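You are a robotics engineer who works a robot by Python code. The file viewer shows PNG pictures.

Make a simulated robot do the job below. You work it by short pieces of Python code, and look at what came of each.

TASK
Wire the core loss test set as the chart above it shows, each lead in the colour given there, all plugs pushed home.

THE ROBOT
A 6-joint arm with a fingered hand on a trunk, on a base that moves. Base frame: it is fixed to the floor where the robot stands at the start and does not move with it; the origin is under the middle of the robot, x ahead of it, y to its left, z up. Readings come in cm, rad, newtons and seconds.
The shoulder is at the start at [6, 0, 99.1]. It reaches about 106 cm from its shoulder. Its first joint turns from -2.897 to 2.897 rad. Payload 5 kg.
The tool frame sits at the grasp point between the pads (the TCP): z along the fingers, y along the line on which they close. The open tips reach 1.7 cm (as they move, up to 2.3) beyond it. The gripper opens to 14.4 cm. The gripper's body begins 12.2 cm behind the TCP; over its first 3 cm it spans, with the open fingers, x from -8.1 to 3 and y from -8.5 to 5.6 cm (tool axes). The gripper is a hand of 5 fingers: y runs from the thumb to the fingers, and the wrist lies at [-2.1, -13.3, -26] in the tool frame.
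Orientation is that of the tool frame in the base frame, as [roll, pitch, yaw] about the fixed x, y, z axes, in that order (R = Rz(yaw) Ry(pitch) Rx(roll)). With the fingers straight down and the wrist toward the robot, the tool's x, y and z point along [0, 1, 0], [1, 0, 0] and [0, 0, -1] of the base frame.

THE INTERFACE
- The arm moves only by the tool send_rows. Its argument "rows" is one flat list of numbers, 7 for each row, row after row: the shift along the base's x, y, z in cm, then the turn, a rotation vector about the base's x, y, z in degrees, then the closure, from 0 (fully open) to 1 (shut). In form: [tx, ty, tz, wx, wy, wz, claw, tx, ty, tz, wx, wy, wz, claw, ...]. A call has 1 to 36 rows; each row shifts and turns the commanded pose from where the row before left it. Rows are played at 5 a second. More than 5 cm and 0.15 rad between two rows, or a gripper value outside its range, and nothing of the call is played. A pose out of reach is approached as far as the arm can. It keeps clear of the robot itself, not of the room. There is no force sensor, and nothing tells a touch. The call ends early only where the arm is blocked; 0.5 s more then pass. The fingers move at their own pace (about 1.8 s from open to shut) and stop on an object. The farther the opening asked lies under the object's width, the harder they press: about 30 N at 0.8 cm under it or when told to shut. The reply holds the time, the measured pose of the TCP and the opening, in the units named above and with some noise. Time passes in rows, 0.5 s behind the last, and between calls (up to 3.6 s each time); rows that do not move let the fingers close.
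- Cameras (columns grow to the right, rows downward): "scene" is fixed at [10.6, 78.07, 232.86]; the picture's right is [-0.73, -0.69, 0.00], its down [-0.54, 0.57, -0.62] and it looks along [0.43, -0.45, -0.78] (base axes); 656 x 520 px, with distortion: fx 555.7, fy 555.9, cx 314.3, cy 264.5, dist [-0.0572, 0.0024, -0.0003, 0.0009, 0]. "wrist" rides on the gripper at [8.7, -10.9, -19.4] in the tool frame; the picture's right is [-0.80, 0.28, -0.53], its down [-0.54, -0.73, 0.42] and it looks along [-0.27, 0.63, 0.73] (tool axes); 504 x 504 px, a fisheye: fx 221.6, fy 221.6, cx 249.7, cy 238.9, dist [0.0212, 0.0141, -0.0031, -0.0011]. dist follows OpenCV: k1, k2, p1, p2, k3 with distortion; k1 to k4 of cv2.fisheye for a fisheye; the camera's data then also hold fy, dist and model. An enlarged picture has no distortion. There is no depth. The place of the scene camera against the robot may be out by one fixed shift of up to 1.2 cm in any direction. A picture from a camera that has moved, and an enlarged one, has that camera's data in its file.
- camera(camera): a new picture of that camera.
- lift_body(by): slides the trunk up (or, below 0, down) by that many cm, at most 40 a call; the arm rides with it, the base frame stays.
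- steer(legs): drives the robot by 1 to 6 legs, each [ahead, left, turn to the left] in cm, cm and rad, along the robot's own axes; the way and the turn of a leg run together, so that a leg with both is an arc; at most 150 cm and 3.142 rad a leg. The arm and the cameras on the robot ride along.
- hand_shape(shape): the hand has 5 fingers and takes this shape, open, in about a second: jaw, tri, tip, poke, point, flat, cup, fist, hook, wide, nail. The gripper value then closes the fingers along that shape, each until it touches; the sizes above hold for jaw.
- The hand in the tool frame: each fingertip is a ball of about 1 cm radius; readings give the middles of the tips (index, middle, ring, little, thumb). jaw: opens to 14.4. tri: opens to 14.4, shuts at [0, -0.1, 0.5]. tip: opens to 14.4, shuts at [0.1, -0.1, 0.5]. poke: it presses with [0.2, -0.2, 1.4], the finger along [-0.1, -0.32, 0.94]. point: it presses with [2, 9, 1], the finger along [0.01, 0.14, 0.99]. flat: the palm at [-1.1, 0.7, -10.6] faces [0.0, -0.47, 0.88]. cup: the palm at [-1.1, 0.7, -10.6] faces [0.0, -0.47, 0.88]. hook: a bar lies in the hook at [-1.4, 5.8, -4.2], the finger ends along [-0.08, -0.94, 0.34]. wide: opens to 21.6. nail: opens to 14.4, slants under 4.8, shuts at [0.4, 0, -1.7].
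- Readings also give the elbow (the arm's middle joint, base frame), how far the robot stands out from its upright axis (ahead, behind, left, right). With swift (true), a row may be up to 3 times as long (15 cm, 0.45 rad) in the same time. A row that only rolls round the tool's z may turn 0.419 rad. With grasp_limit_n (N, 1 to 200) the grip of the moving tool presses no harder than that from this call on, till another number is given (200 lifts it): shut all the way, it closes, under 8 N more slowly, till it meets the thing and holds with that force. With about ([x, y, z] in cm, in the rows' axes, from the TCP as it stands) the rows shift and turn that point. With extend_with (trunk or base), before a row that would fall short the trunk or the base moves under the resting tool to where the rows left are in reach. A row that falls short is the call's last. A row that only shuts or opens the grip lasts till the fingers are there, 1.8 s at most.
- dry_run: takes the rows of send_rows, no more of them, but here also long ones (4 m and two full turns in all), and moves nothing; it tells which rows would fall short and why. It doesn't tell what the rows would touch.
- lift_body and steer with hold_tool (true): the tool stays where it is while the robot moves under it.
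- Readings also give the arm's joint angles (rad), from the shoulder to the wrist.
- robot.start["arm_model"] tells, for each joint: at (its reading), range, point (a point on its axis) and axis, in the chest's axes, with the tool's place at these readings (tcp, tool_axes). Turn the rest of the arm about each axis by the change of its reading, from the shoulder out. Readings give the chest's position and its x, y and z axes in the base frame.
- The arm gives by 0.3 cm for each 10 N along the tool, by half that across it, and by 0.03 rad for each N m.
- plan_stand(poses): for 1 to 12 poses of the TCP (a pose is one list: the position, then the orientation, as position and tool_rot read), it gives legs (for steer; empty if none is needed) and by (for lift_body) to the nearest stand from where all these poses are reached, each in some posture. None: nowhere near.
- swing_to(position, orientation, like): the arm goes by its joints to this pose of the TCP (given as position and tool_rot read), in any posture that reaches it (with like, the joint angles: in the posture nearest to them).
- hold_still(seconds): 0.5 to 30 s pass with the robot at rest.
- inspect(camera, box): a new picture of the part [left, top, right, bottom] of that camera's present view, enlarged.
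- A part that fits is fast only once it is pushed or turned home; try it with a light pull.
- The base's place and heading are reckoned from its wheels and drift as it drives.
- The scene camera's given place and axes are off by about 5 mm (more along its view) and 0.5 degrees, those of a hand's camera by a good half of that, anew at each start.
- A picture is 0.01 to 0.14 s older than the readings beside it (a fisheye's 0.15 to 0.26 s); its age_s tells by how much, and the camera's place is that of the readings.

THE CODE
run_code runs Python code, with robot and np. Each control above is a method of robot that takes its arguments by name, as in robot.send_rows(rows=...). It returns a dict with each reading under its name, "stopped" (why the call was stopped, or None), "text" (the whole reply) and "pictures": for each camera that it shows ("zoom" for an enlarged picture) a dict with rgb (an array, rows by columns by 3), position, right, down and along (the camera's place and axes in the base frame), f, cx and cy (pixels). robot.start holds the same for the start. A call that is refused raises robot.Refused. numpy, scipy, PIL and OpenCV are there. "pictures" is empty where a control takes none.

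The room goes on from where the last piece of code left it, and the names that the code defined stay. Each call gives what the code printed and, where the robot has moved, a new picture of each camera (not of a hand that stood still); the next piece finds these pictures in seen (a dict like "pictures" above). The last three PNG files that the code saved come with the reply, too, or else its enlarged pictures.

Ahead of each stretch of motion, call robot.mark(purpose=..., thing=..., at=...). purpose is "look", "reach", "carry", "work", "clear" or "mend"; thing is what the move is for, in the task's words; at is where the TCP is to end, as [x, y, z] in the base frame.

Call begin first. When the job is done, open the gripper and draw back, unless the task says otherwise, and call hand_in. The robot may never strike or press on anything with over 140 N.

Request:
begin()

```text
The code runs in /workdir/runs/start0.
t: 0.0
position: [53.54, -5.98, 119.2]
tool_rot: [3.141, 0.001, 1.569]
gripper_width: 14.36
shape: jaw
fingertips: [[0.84, 8.05, 0.44], [-1.58, 8.17, 0.62], [-3.88, 8.28, 0.02], [-6.13, 7.96, -2.62], [0.02, -8.25, 0.4]]
joint angles: [0.234, -0.241, 0.0, 1.641, -0.213, 1.314, -0.625]
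elbow: [1.55, 1.17, 134.37]
trunk travel left (down, up): [-40.0, 19.0]
robot x, y, heading: [-0.08, -0.02, -0.0]
stands out: [64.3, 31.9, 31.9, 31.9]
chest position: [-0.07, 0.03, 99.08]
chest axes: [[1.0, 0.0, -0.0004], [0.0, 1.0, -0.0003], [0.0004, 0.0003, 1.0]]
at 0 s; pictures: scene, wrist
```

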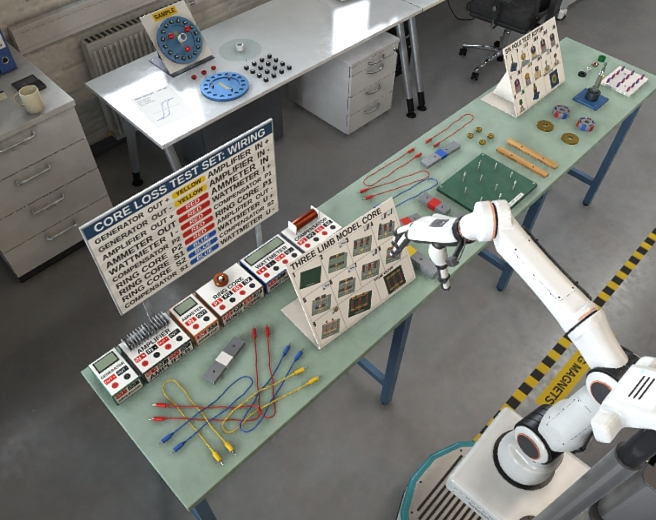

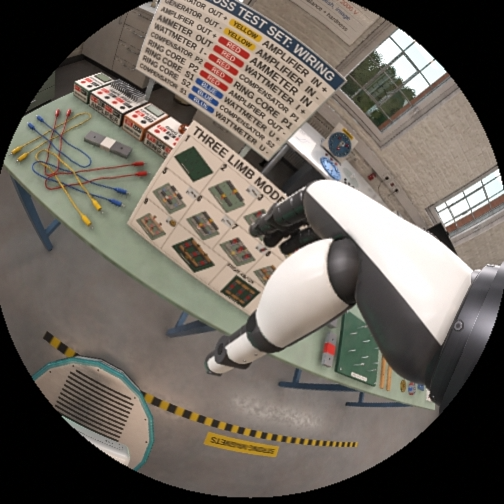

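```python
import json
from PIL import Image
print({k:v for k,v in robot.start.items() if k not in('pictures','text')})
for k,p in robot.start['pictures'].items():
    print(k,{a:(b if a!='rgb' else b.shape) for a,b in p.items()})
z=robot.inspect(camera='scene',box=[70,110,290,320])
print(z['text'])
print({a:(b if a!='rgb' else b.shape) for a,b in z['pictures']['zoom'].items()})
z2=robot.inspect(camera='scene',box=[130,305,330,480])
z3=robot.inspect(camera='scene',box=[80,280,230,410])
```

```text
{'stopped': None, 't': 0.0, 'position': [53.54, -5.98, 119.2], 'tool_rot': [3.141, 0.001, 1.569], 'gripper_width': 14.36, 'shape': 'jaw', 'fingertips': [[0.84, 8.05, 0.44], [-1.58, 8.17, 0.62], [-3.88, 8.28, 0.02], [-6.13, 7.96, -2.62], [0.02, -8.25, 0.4]], 'joint angles': [0.234, -0.241, 0.0, 1.641, -0.213, 1.314, -0.625], 'elbow': [1.55, 1.17, 134.37], 'trunk travel left (down, up)': [-40.0, 19.0], 'robot x, y, heading': [-0.08, -0.02, -0.0], 'stands out': [64.3, 31.9, 31.9, 31.9], 'chest position': [-0.07, 0.03, 99.08], 'chest axes': [[1.0, 0.0, -0.0004], [0.0, 1.0, -0.0003], [0.0004, 0.0003, 1.0]], 'arm_model': {'at': [0.23335, -0.24155, 0.0, 1.64113, -0.21241, 1.31353, -0.62465], 'range': [[-2.86234, 2.86234], [-1.46608, 2.05949], [0.0, 0.0], [0.03491, 2.56563], [-2.86234, 2.86234], [-2.86234, 2.86234], [-3.00197, 3.00197]], 'point': [[5.97, -0.02, -17.14], [5.96, -0.03, 0.03], [3.48, 0.56, 10.33], [1.41, 1.04, 35.31], [13.34, -1.8, 41.41], [40.08, -8.16, 46.17], [44.3, -8.16, 40.58]], 'axis': [[0.0004, 0.0003, -1.0], [0.2313, 0.9729, 0.0004], [0.0, 0.0, 0.0], [0.2313, 0.9729, 0.0004], [0.9586, -0.228, 0.1708], [0.7056, 0.7023, -0.0941], [0.6022, 0.0001, -0.7983]], 'slides': [False, False, False, False, False, False, False], 'tcp': [53.43, -6.02, 20.16], 'tool_axes': [[0.0001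, 1.0, 0.0002], [1.0, -0.0001, 0.0005], [0.0005, 0.0002, -1.0]]}}
scene {'position': array([ 10.6 ,  78.07, 232.86]), 'right': array([-0.7264, -0.6873,  0.    ]), 'down': array([-0.5368,  0.5674, -0.6244]), 'along': array([ 0.4291, -0.4535, -0.7811]), 'f': 555.7, 'cx': 314.3, 'cy': 264.5, 'fy': 555.9, 'dist': array([-0.0572,  0.0024, -0.0003,  0.0009,  0.    ]), 'model': 'radial', 'age_s': 0.066, 'rgb': (520, 656, 3)}
wrist {'position': array([ 42.62,   2.72, 138.48]), 'right': array([ 0.2839, -0.7959,  0.5348]), 'down': array([-0.726 , -0.5427, -0.4224]), 'along': array([ 0.6265, -0.2682, -0.7318]), 'f': 221.6, 'cx': 249.7, 'cy': 238.9, 'fy': 221.6, 'dist': array([ 0.0212,  0.0141, -0.0031, -0.0011]), 'model': 'fisheye', 'age_s': 0.226, 'rgb': (504, 504, 3)}
2.44 times; it has an f, cx and cy of its own
{'position': array([ 10.6 ,  78.07, 232.86]), 'right': array([-0.7264, -0.6873,  0.    ]), 'down': array([-0.5368,  0.5674, -0.6244]), 'along': array([ 0.4291, -0.4535, -0.7811]), 'f': 1357.6, 'cx': 661.2, 'cy': 383.5, 'age_s': 0.066, 'rgb': (521, 656, 3)}
at 0 s; pictures: 002_zoom.png, 003_zoom.png, 004_zoom.png
```

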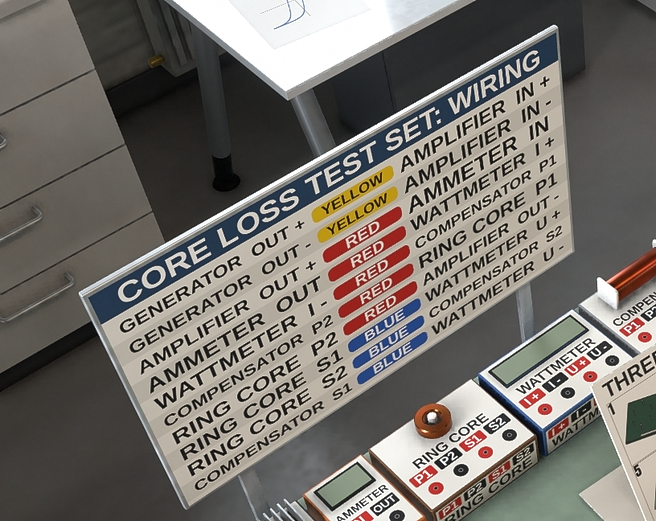

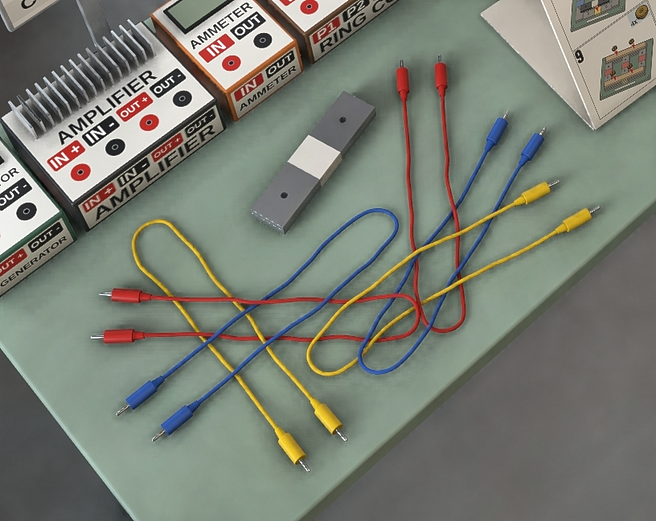

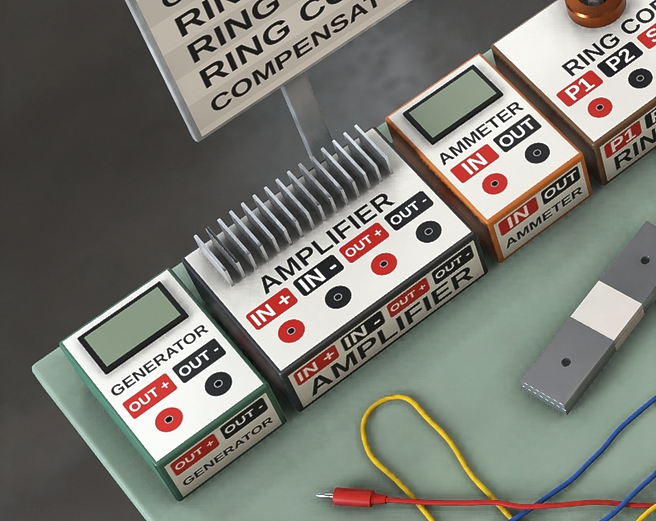

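```python
z=robot.inspect(camera='scene',box=[340,100,500,230])
z2=robot.inspect(camera='scene',box=[190,195,350,325])
z3=robot.inspect(camera='scene',box=[85,150,285,300])
```

```text
at 0 s; pictures: 005_zoom.png, 006_zoom.png, 007_zoom.png
```

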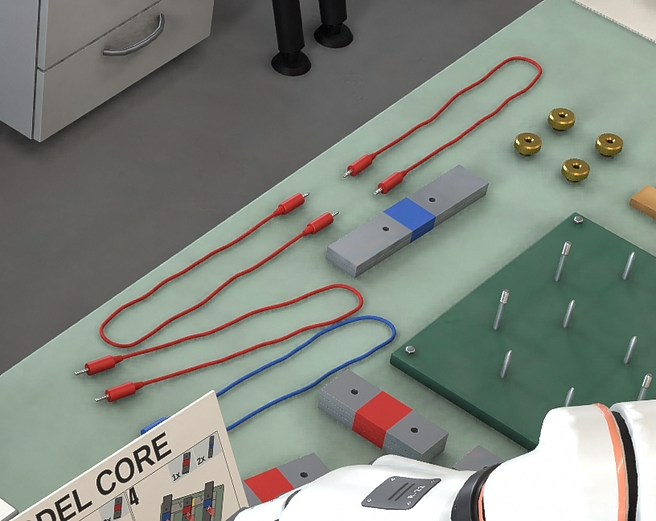

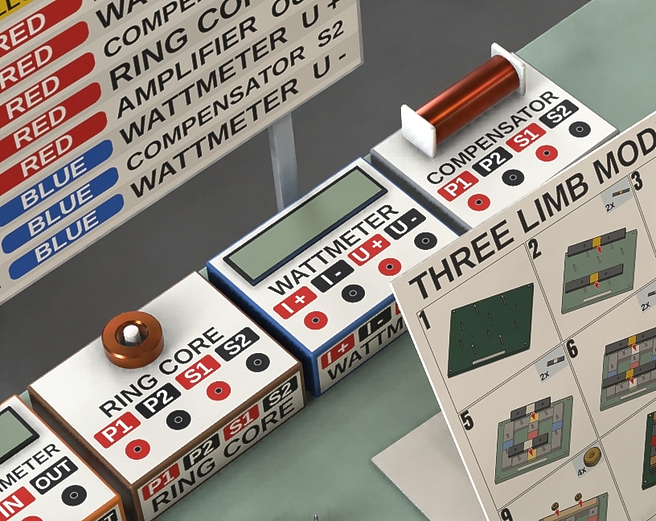

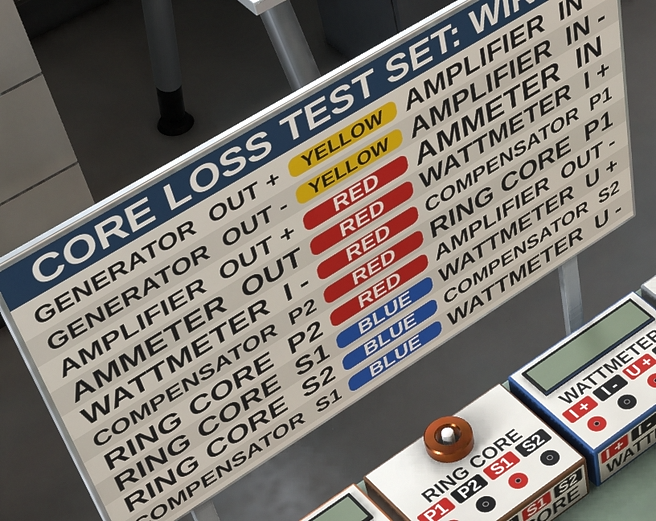

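```python
import cv2
from scipy.spatial.transform import Rotation as Rot
from scipy.optimize import least_squares
def ray(c,uv):
    u,v=uv
    fy=c.get('fy',c['f'])
    m=c.get('model',None)
    if m=='radial' and 'dist' in c:
        K=np.array([[c['f'],0,c['cx']],[0,fy,c['cy']],[0,0,1.]])
        x,y=cv2.undistortPoints(np.array([[[u,v]]],float),K,np.array(c['dist'],float))[0,0]
        d=np.array([x,y,1.])
    elif m=='fisheye':
        x=(u-c['cx'])/c['f'];y=(v-c['cy'])/fy
        td=np.hypot(x,y);k=c['dist'];t=td
        for i in range(20):
            t=td/(1+k[0]*t**2+k[1]*t**4+k[2]*t**6+k[3]*t**8)
        d=np.array([np.sin(t)*x/td,np.sin(t)*y/td,np.cos(t)])
    else:
        d=np.array([(u-c['cx'])/c['f'],(v-c['cy'])/fy,1.])
    w=d[0]*np.array(c['right'])+d[1]*np.array(c['down'])+d[2]*np.array(c['along'])
    return np.array(c['position'],float),w/np.linalg.norm(w)
def proj(c,P):
    d=np.array(P,float)-np.array(c['position'])
    x,y,z=d@np.array(c['right']),d@np.array(c['down']),d@np.array(c['along'])
    fy=c.get('fy',c['f']);m=c.get('model',None)
    if m=='fisheye':
        r=np.hypot(x,y);t=np.arctan2(r,z);k=c['dist']
        td=t*(1+k[0]*t**2+k[1]*t**4+k[2]*t**6+k[3]*t**8)
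        return np.array([c['cx']+c['f']*td*x/r,c['cy']+fy*td*y/r])
    x/=z;y/=z
    if m=='radial':
        k1,k2,p1,p2,k3=c['dist'];r2=x*x+y*y;s=1+k1*r2+k2*r2**2+k3*r2**3
        x,y=x*s+2*p1*x*y+p2*(r2+2*x*x),y*s+p1*(r2+2*y*y)+2*p2*x*y
    return np.array([c['cx']+c['f']*x,c['cy']+fy*y])
def onz(c,uv,z):
    o,d=ray(c,uv);return o+d*(z-o[2])/d[2]
def tri(*obs):
    A=np.zeros((3,3));b=np.zeros(3);rs=[]
    for c,uv in obs:
        o,d=ray(c,uv);M=np.eye(3)-np.outer(d,d);A+=M;b+=M@o;rs.append((o,M))
    P=np.linalg.solve(A,b)
    return P,[round(float(np.linalg.norm(M@(P-o))),2) for o,M in rs]
np.set_printoptions(precision=2,suppress=True)
def zoom(cam,box):
    return robot.inspect(camera=cam,box=[int(round(b)) for b in box])['pictures']['zoom']
W1=zoom('wrist',[10,95,160,245])
W2=zoom('wrist',[65,60,195,170])
S1=zoom('scene',[130,305,330,480])
for c in (W1,W2,S1): print({a:(b if a!='rgb' else b.shape) for a,b in c.items()})
```

```text
{'position': array([ 42.62,   2.72, 138.48]), 'right': array([ 0.28, -0.8 ,  0.53]), 'down': array([-0.73, -0.54, -0.42]), 'along': array([ 0.63, -0.27, -0.73]), 'f': 230.3, 'cx': 493.7, 'cy': 493.7, 'age_s': 0.226, 'rgb': (504, 504, 3)}
{'position': array([ 42.62,   2.72, 138.48]), 'right': array([ 0.28, -0.8 ,  0.53]), 'down': array([-0.73, -0.54, -0.42]), 'along': array([ 0.63, -0.27, -0.73]), 'f': 416.5, 'cx': 612.0, 'cy': 616.3, 'age_s': 0.226, 'rgb': (504, 504, 3)}
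{'position': array([ 10.6 ,  78.07, 232.86]), 'right': array([-0.73, -0.69,  0.  ]), 'down': array([-0.54,  0.57, -0.62]), 'along': array([ 0.43, -0.45, -0.78]), 'f': 1622.2, 'cx': 578.5, 'cy': -118.4, 'age_s': 0.066, 'rgb': (521, 656, 3)}
at 0 s; pictures: 008_zoom.png, 009_zoom.png, 010_zoom.png
```

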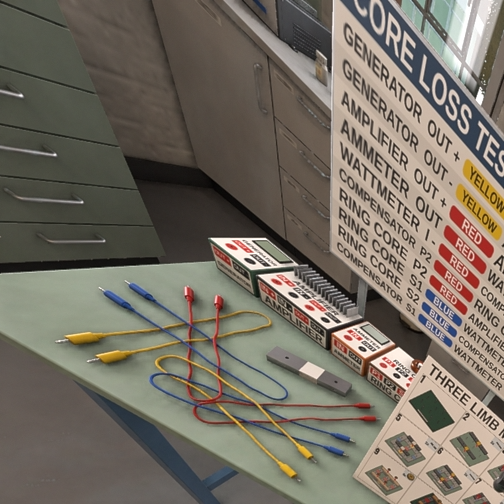

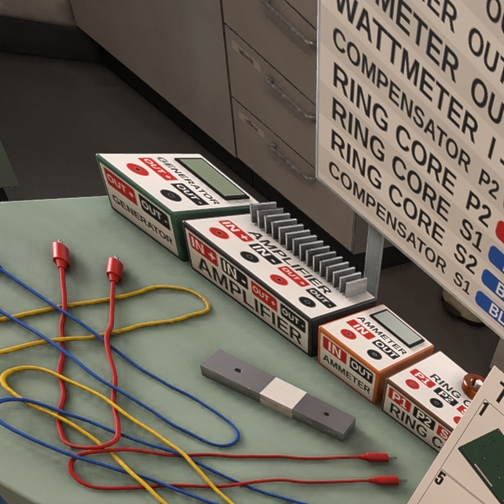

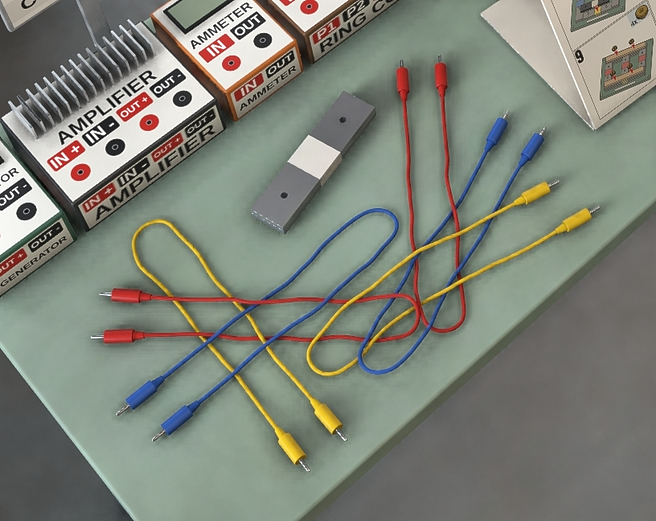

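```python
pairs={'y1a':((291,447),(85,339)),'y1b':((327,417),(115,356)),'b1a':((141,394),(115,298)),'b1b':((177,420),(141,292)),
'r1a':((125,295),(190,296)),'r1b':((119,336),(218,303)),'r2a':((402,80),(363,406)),'r2b':((440,77),(368,419)),
'b2a':((496,132),(341,438)),'b2b':((533,146),(335,452)),'y2a':((537,192),(305,452)),'y2b':((578,219),(287,470)),
'hole1':((284,195),(289,360)),'hole2':((342,120),(334,381))}
for k,(a,b) in pairs.items(): print(k,tri((S1,a),(W1,b)))
for k,(a,b) in {'gen-':((26,212),(171,196)),'ampin+':((80,172),(219,233)),'ampin-':((115,147),(249,256)),'ampo+':((149,123),(279,280)),'ampo-':((182,99),(309,303)),'amin':((231,63),(339,337)),'amout':((262,40),(352,354)),'hole1':((284,195),(237,370)),'hole2':((342,120),(326,414))}.items(): print(k,tri((S1,a),(W2,b)))
```

```text
y1a (array([65.  , 58.47, 86.8 ]), [0.18, 0.18])
y1b (array([64.82, 54.43, 86.92]), [0.31, 0.31])
b1a (array([76.54, 65.08, 87.07]), [1.76, 1.76])
b1b (array([76.03, 63.66, 87.52]), [1.95, 1.95])
r1a (array([84.7 , 60.59, 89.09]), [1.48, 1.48])
r1b (array([87.45, 62.1 , 84.59]), [1.58, 1.58])
r2a (array([85.8 , 25.53, 87.39]), [0.13, 0.13])
r2b (array([83.25, 22.49, 87.29]), [0.15, 0.15])
b2a (array([74.38, 23.07, 87.23]), [0.18, 0.18])
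b2b (array([70.51, 21.65, 87.28]), [0.21, 0.21])
y2a (array([66.67, 25.16, 87.55]), [0.38, 0.38])
y2b (array([61.66, 24.54, 87.59]), [0.38, 0.38])
hole1 (array([84.53, 42.67, 87.5 ]), [0.21, 0.21])
hole2 (array([86.2 , 33.36, 88.51]), [0.16, 0.16])
gen- (array([98.41, 61.97, 92.42]), [0.1, 0.1])
ampin+ (array([98.12, 55.91, 92.55]), [0.1, 0.1])
ampin- (array([97.85, 51.93, 92.67]), [0.13, 0.13])
ampo+ (array([97.72, 47.95, 92.55]), [0.16, 0.16])
ampo- (array([97.69, 43.93, 92.42]), [0.24, 0.24])
amin (array([96.63, 38.27, 92.5 ]), [0.47, 0.47])
amout (array([95.28, 34.94, 93.37]), [1.1, 1.1])
hole1 (array([84.16, 42.85, 88.19]), [0.18, 0.18])
hole2 (array([86.46, 33.22, 88.17]), [0.24, 0.24])
at 0 s; pictures: none, as the robot has not moved
```

```python
A1=zoom('scene',[143,385,223,465])
A2=zoom('scene',[215,360,295,440])
A3=zoom('scene',[245,315,325,395])
for c in (A1,A2,A3): print(c['f'],c['rgb'].shape)
```

```text
3517.6 (521, 656, 3)
3562.8 (521, 656, 3)
3593.7 (521, 656, 3)
at 0 s; pictures: 011_zoom.png, 012_zoom.png, 013_zoom.png
```

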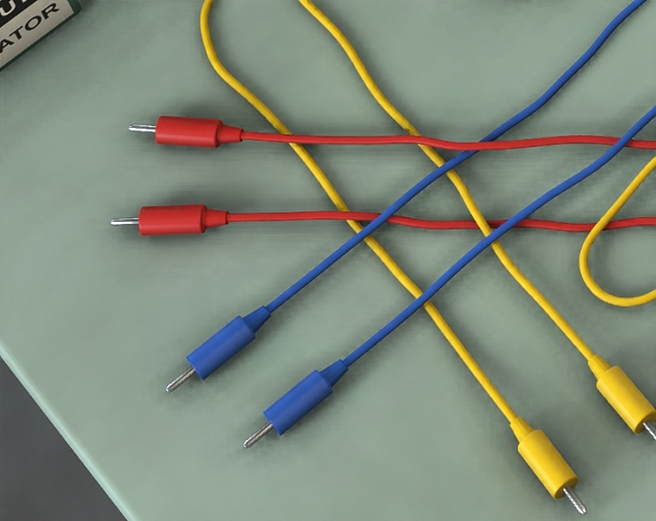

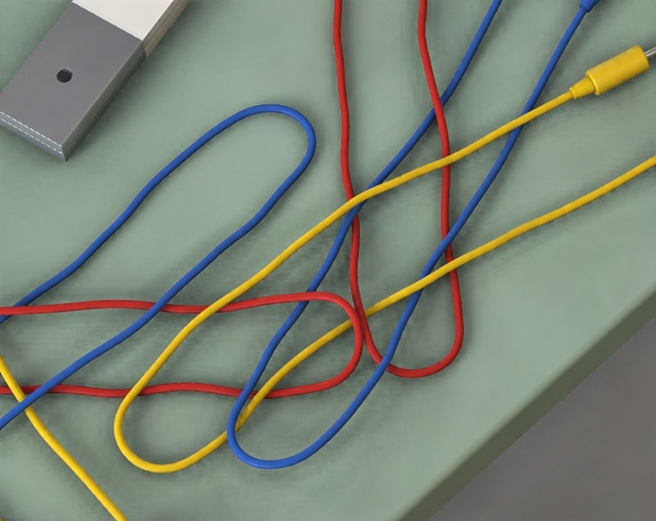

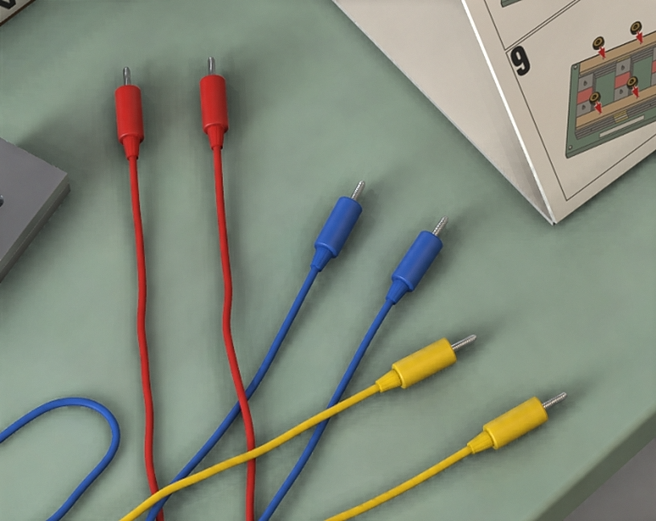

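```python
from PIL import ImageDraw
def projv(c,P):
    d=P-np.array(c['position'])
    x,y,z=d@np.array(c['right']),d@np.array(c['down']),d@np.array(c['along'])
    fy=c.get('fy',c['f']);m=c.get('model',None)
    if m=='fisheye':
        r=np.hypot(x,y);t=np.arctan2(r,z);k=c['dist']
        td=t*(1+k[0]*t**2+k[1]*t**4+k[2]*t**6+k[3]*t**8)
        return np.stack([c['cx']+c['f']*td*x/r,c['cy']+fy*td*y/r],-1)
    x=x/z;y=y/z
    if m=='radial':
        k1,k2,p1,p2,k3=c['dist'];r2=x*x+y*y;s=1+k1*r2+k2*r2**2+k3*r2**3
        x,y=x*s+2*p1*x*y+p2*(r2+2*x*x),y*s+p1*(r2+2*y*y)+2*p2*x*y
    return np.stack([c['cx']+c['f']*x,c['cy']+fy*y],-1)
def ortho(cs,xr,yr,z,s=10,name=None,grid=10):
    # picture: up = +x, right = -y
    H=int((xr[1]-xr[0])*s);W=int((yr[1]-yr[0])*s)
    X=xr[1]-(np.arange(H)+.5)/s;Y=yr[1]-(np.arange(W)+.5)/s
    P=np.stack([*np.meshgrid(X,Y,indexing='ij'),np.full((H,W),z)],-1)
    out=np.zeros((H,W,3),np.uint8)
    for c in cs:
        uv=projv(c,P).astype(np.float32);h,w=c['rgb'].shape[:2]
        ok=(uv[...,0]>0)&(uv[...,0]<w-1)&(uv[...,1]>0)&(uv[...,1]<h-1)
        im=cv2.remap(np.ascontiguousarray(c['rgb']),uv[...,0],uv[...,1],cv2.INTER_CUBIC)
        out[ok]=im[ok]
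    if name:
        I=Image.fromarray(out);D=ImageDraw.Draw(I)
        if grid:
            for x in np.arange(np.ceil(xr[0]/grid)*grid,xr[1],grid):
                v=(xr[1]-x)*s;D.line([0,v,12,v],fill='white');D.text((14,v-5),'%g'%x,fill='white')
                for y in np.arange(np.ceil(yr[0]/grid)*grid,yr[1],grid):
                    u=(yr[1]-y)*s;D.line([u-3,v,u+3,v],fill='black');D.line([u,v-3,u,v+3],fill='black')
            for y in np.arange(np.ceil(yr[0]/grid)*grid,yr[1],grid):
                u=(yr[1]-y)*s;D.line([u,0,u,12],fill='white');D.text((u+2,12),'%g'%y,fill='white')
        I.save(name)
    return out
def zoomw(cam,P,half,c0=None):
    c0=c0 or robot.start['pictures'][cam]
    u,v=proj(c0,P);return zoom(cam,[u-half,v-half*0.8,u+half,v+half*0.8])
SC=robot.start['pictures']['scene']
def scene_ortho(xr,yr,z,s,name,step=25,half=65):
    cs=[SC if 'seen' not in globals() or 'scene' not in seen else seen['scene']]
    for x in np.arange(xr[0]+step/2,xr[1]+step/2-1,step):
        for y in np.arange(yr[0]+step/2,yr[1]+step/2-1,step):
            try: cs.append(zoomw('scene',[x,y,z],half))
            except robot.Refused as e: print(e)
    return ortho(cs,xr,yr,z,s,name)
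scene_ortho((50,120),(0,80),87.0,13,'o1.png')
scene_ortho((50,120),(-90,0),87.0,12,'o2.png');
```

```text
525 is not a number from 0 to 520
599 is not a number from 0 to 520
527 is not a number from 0 to 520
-36 is not a number from 0 to 656
at 0 s; pictures: o1.png, o2.png
```

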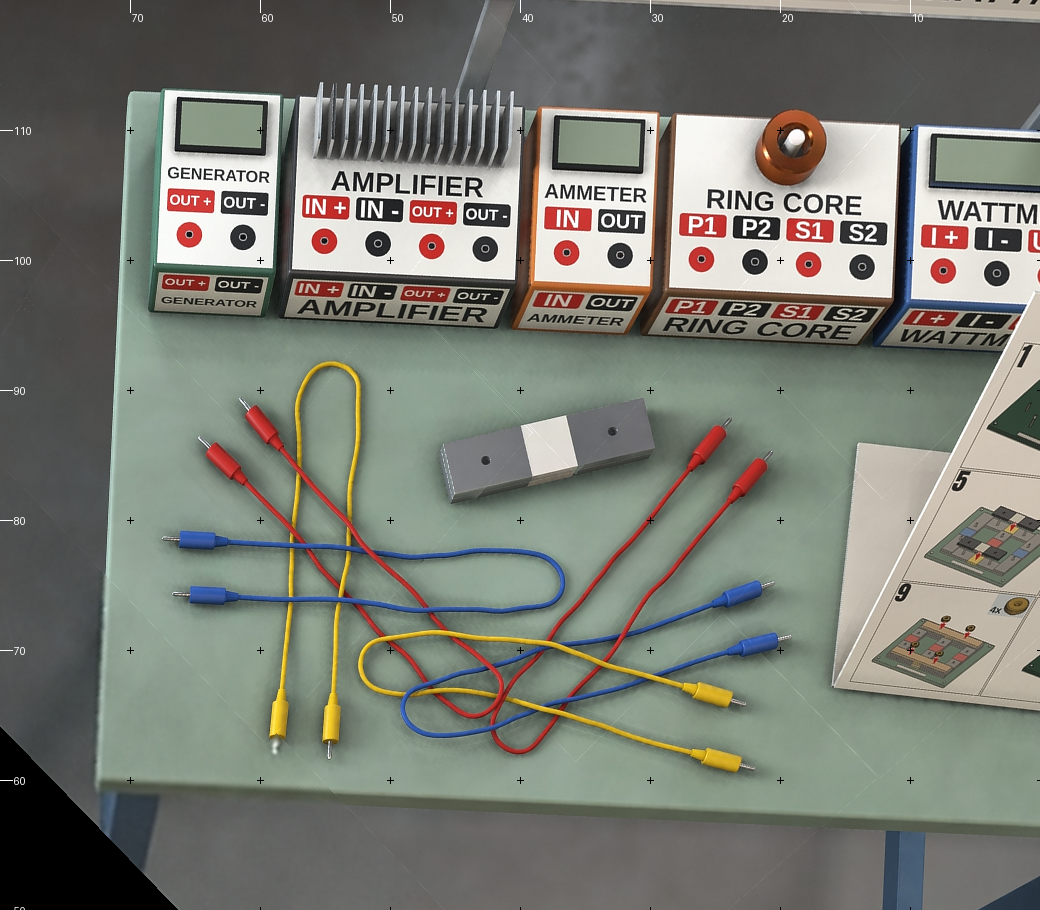

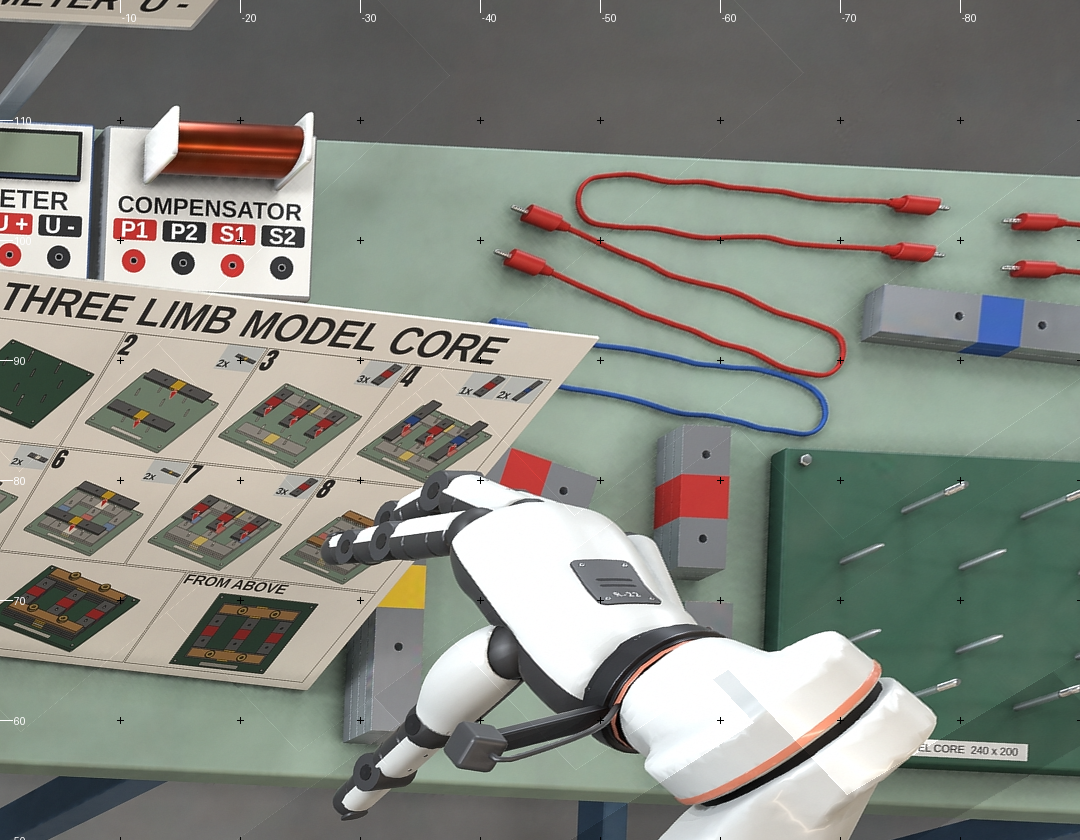

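```python
C1=zoom('scene',[270,185,430,360])
C2=zoom('wrist',[115,105,285,325])
C3=zoom('wrist',[125,5,365,175])
```

```text
at 0 s; pictures: 034_zoom.png, 035_zoom.png, 036_zoom.png
```

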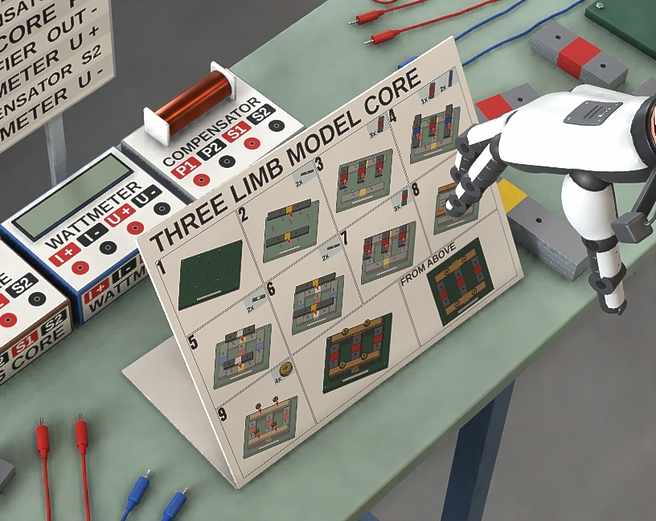

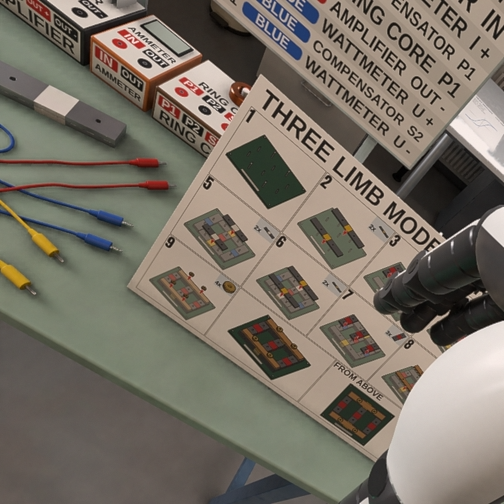

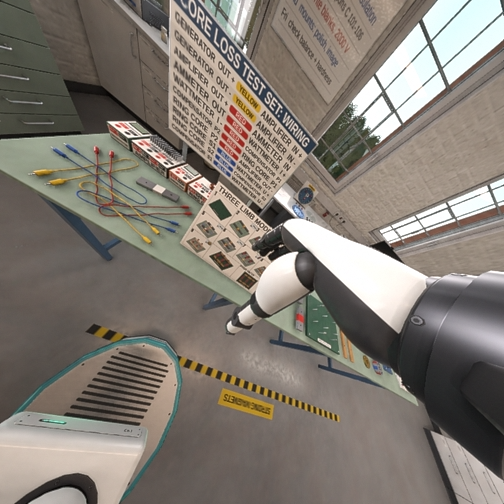

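```python
WC=robot.start['pictures']['wrist']
print('card TL',tri((C1,(136,239)),(C2,(261,74))))
print('card BL',tri((C1,(238,488)),(C2,(127,288))))
tl=tri((C1,(136,239)),(C2,(261,74)))[0]
print('card TR',onz(C1,(453,36),tl[2]),'BR',onz(C1,(524,277),86.6),'back L',onz(C1,(122,372),86.6))
print('chart BR',tri((SC,(279,210)),(C2,(409,172))))
print('chart TR',tri((SC,(272,118)),(WC,(346,70))))
print('chart BL',tri((SC,(122,315)),(W1,(331,251))))
K1=zoom('scene',[90,330,190,410]);K2=zoom('scene',[165,265,265,345]);K3=zoom('scene',[245,205,345,285])
sock={}
img=scene_ortho((88,112),(-30,72),92.5,14,'o1.png',step=17,half=45)
scene_ortho((75,115),(-125,-35),87.1,14,'o2.png',step=20,half=45);
```

```text
card TL (array([ 82.02,  14.14, 113.18]), [0.14, 0.14])
card BL (array([67.53, 15.71, 86.88]), [0.28, 0.28])
card TR [ 77.18 -26.95 113.18] BR [ 62.51 -25.79  86.6 ] back L [85.94 13.87 86.6 ]
chart BR (array([107.66,  -7.45, 100.42]), [0.1, 0.1])
chart TR (array([105.93,  -5.22, 138.86]), [0.62, 0.62])
chart BL (array([110.88,  52.45, 100.3 ]), [0.1, 0.1])
at 0 s; pictures: o1.png, o2.png
```

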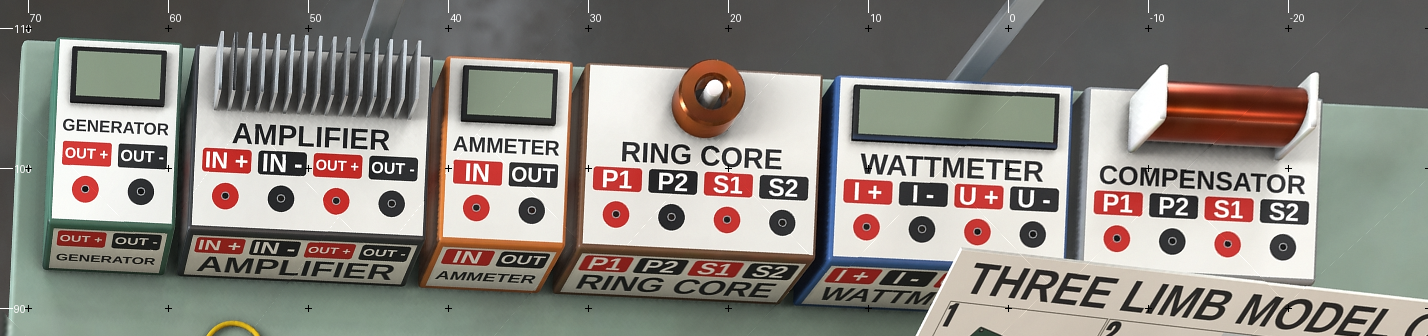

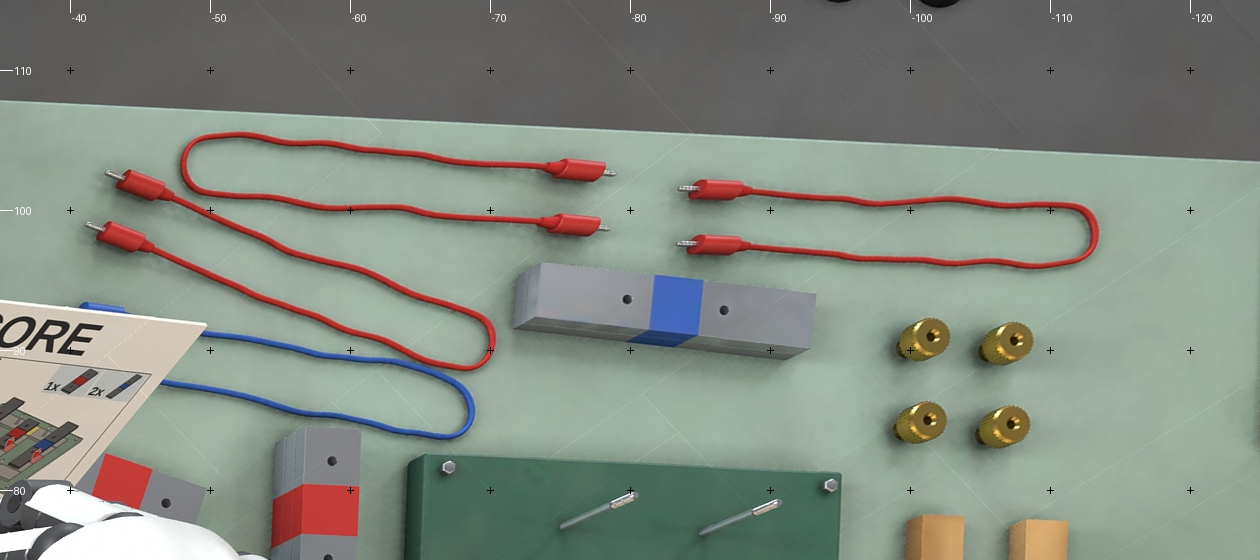

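```python
AM=robot.start['arm_model']
JI=[0,1,3,4,5,6]
AT=np.array(AM['at'])[JI];RNG=np.array(AM['range'])[JI];PT=np.array(AM['point'])[JI];AX=np.array(AM['axis'])[JI]
AX=AX/np.linalg.norm(AX,axis=1)[:,None]
R0=np.array(AM['tool_axes']).T;R0=Rot.from_matrix(R0).as_matrix();P0=np.array(AM['tcp'])
def rodr(a,t):
    K=np.array([[0,-a[2],a[1]],[a[2],0,-a[0]],[-a[1],a[0],0]]);return np.eye(3)+np.sin(t)*K+(1-np.cos(t))*K@K
def fk_all(q,st):
    # st = chest x,y,z,heading
    R=rodr([0,0,1],st[3]);p=np.array(st[:3],float);pts=[];axs=[];Ts=[]
    for i in range(6):
        pts.append(p+R@PT[i]);axs.append(R@AX[i])
        Ri=rodr(AX[i],q[i]-AT[i]);p=p+R@(PT[i]-Ri@PT[i]);R=R@Ri;Ts.append((R,p))
    return p+R@P0,R@R0,np.array(pts),np.array(axs),Ts
def ik(P,R,q0,st,it=60):
    q=np.array(q0,float)
    for k in range(it):
        p,r,pts,axs,_=fk_all(q,st)
        e=np.r_[(P-p)/30,Rot.from_matrix(R@r.T).as_rotvec()]
        n=np.linalg.norm(e)
        if n<1e-4: return q,True
        J=np.r_[np.cross(axs,p-pts).T/30,axs.T]
        dq=J.T@np.linalg.solve(J@J.T+(1e-4+0.02*n*n)*np.eye(6),e)
        m=np.abs(dq).max()
        if m>0.5:dq*=0.5/m
        q=np.clip(q+dq,RNG[:,0],RNG[:,1])
    return q,False
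def sigma(q,st):
    p,r,pts,axs,_=fk_all(q,st);J=np.r_[np.cross(axs,p-pts).T/30,axs.T];return np.linalg.svd(J)[1][-1]
st0=[*robot.start['chest position'],0.]
p,r,pts,axs,Ts=fk_all(AT,st0);print(p,pts)
def overlay(c,sph,name,lines=()):
    I=Image.fromarray(c['rgb']);D=ImageDraw.Draw(I)
    for P,rad in sph:
        u,v=proj(c,P);s=rad*c['f']/((P-c['position'])@c['along']);D.ellipse([u-s,v-s,u+s,v+s],outline='magenta')
    for a,b in lines: D.line([*proj(c,a),*proj(c,b)],fill='cyan')
    I.save(name)
H1=zoom('scene',[380,170,540,300]);H2=zoom('scene',[380,180,656,460])
overlay(H1,[(x,1) for x in pts]+[(p+r@np.array(t),1) for t in robot.start['fingertips']]+[(WC['position'],2),(p+r@[-2.1,-13.3,-26],1)],'o1.png',[(a-8*b,a+8*b) for a,b in zip(pts,axs)])
overlay(H2,[(x,1) for x in pts],'o2.png',[(a-8*b,a+8*b) for a,b in zip(pts,axs)])
```

```text
[ 53.36  -5.99 119.24] [[  5.9    0.01  81.94]
 [  5.89   0.    99.11]
 [  1.34   1.07 134.39]
 [ 13.27  -1.77 140.49]
 [ 40.01  -8.13 145.25]
 [ 44.23  -8.13 139.66]]
at 0 s; pictures: o1.png, o2.png
```

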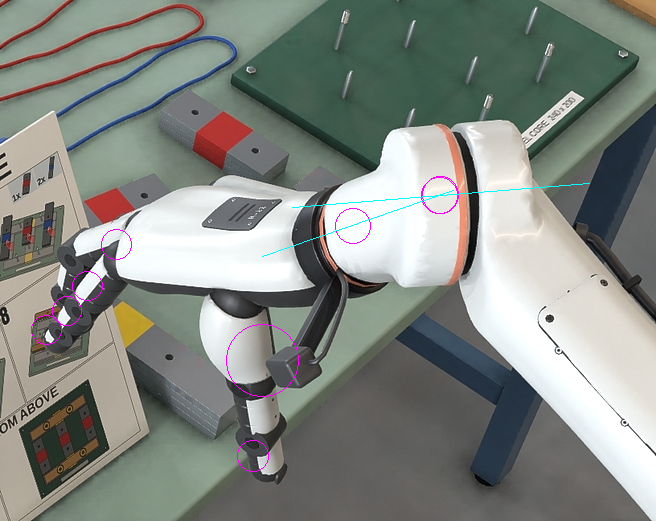

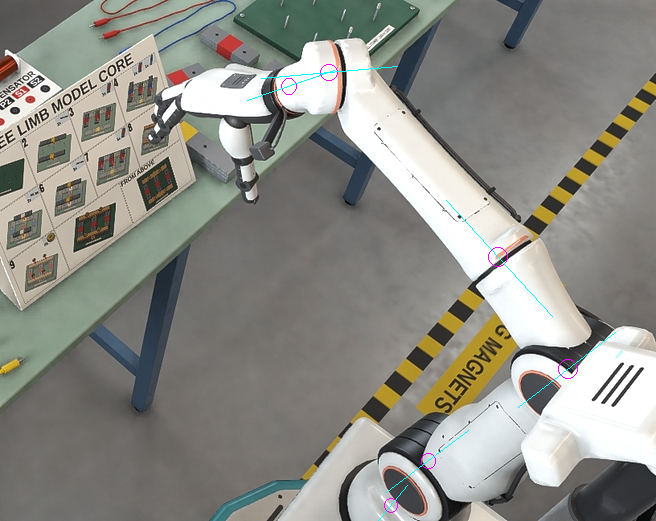

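```python
robot.mark(purpose='reach',thing='first plug of a lead',at=[75,30,100])
r=robot.hand_shape(shape='tip')
print(r['text'])
H1=zoom('scene',[380,195,490,300]);H3=zoom('wrist',[190,170,380,390])
```

```text
t: 0.9
position: [53.51, -6.03, 119.19]
tool_rot: [3.141, 0.002, 1.568]
gripper_width: 14.0
shape: tip
fingertips: [[0.15, 7.61, 0.63], [-1.38, -0.51, -6.03], [-3.72, -0.99, -7.59], [-5.17, -1.3, -8.14], [0.02, -8.25, 0.4]]
joint angles: [0.234, -0.243, 0.0, 1.642, -0.213, 1.312, -0.623]
elbow: [1.56, 1.06, 134.37]
trunk travel left (down, up): [-40.0, 19.0]
robot x, y, heading: [-0.08, -0.02, -0.0]
stands out: [62.4, 31.9, 31.9, 31.9]
chest position: [-0.07, 0.03, 99.08]
chest axes: [[1.0, 0.0, -0.0004], [0.0, 1.0, -0.0003], [0.0004, 0.0003, 1.0]]
at 1 s; pictures: scene, wrist, 065_zoom.png, 066_zoom.png
```

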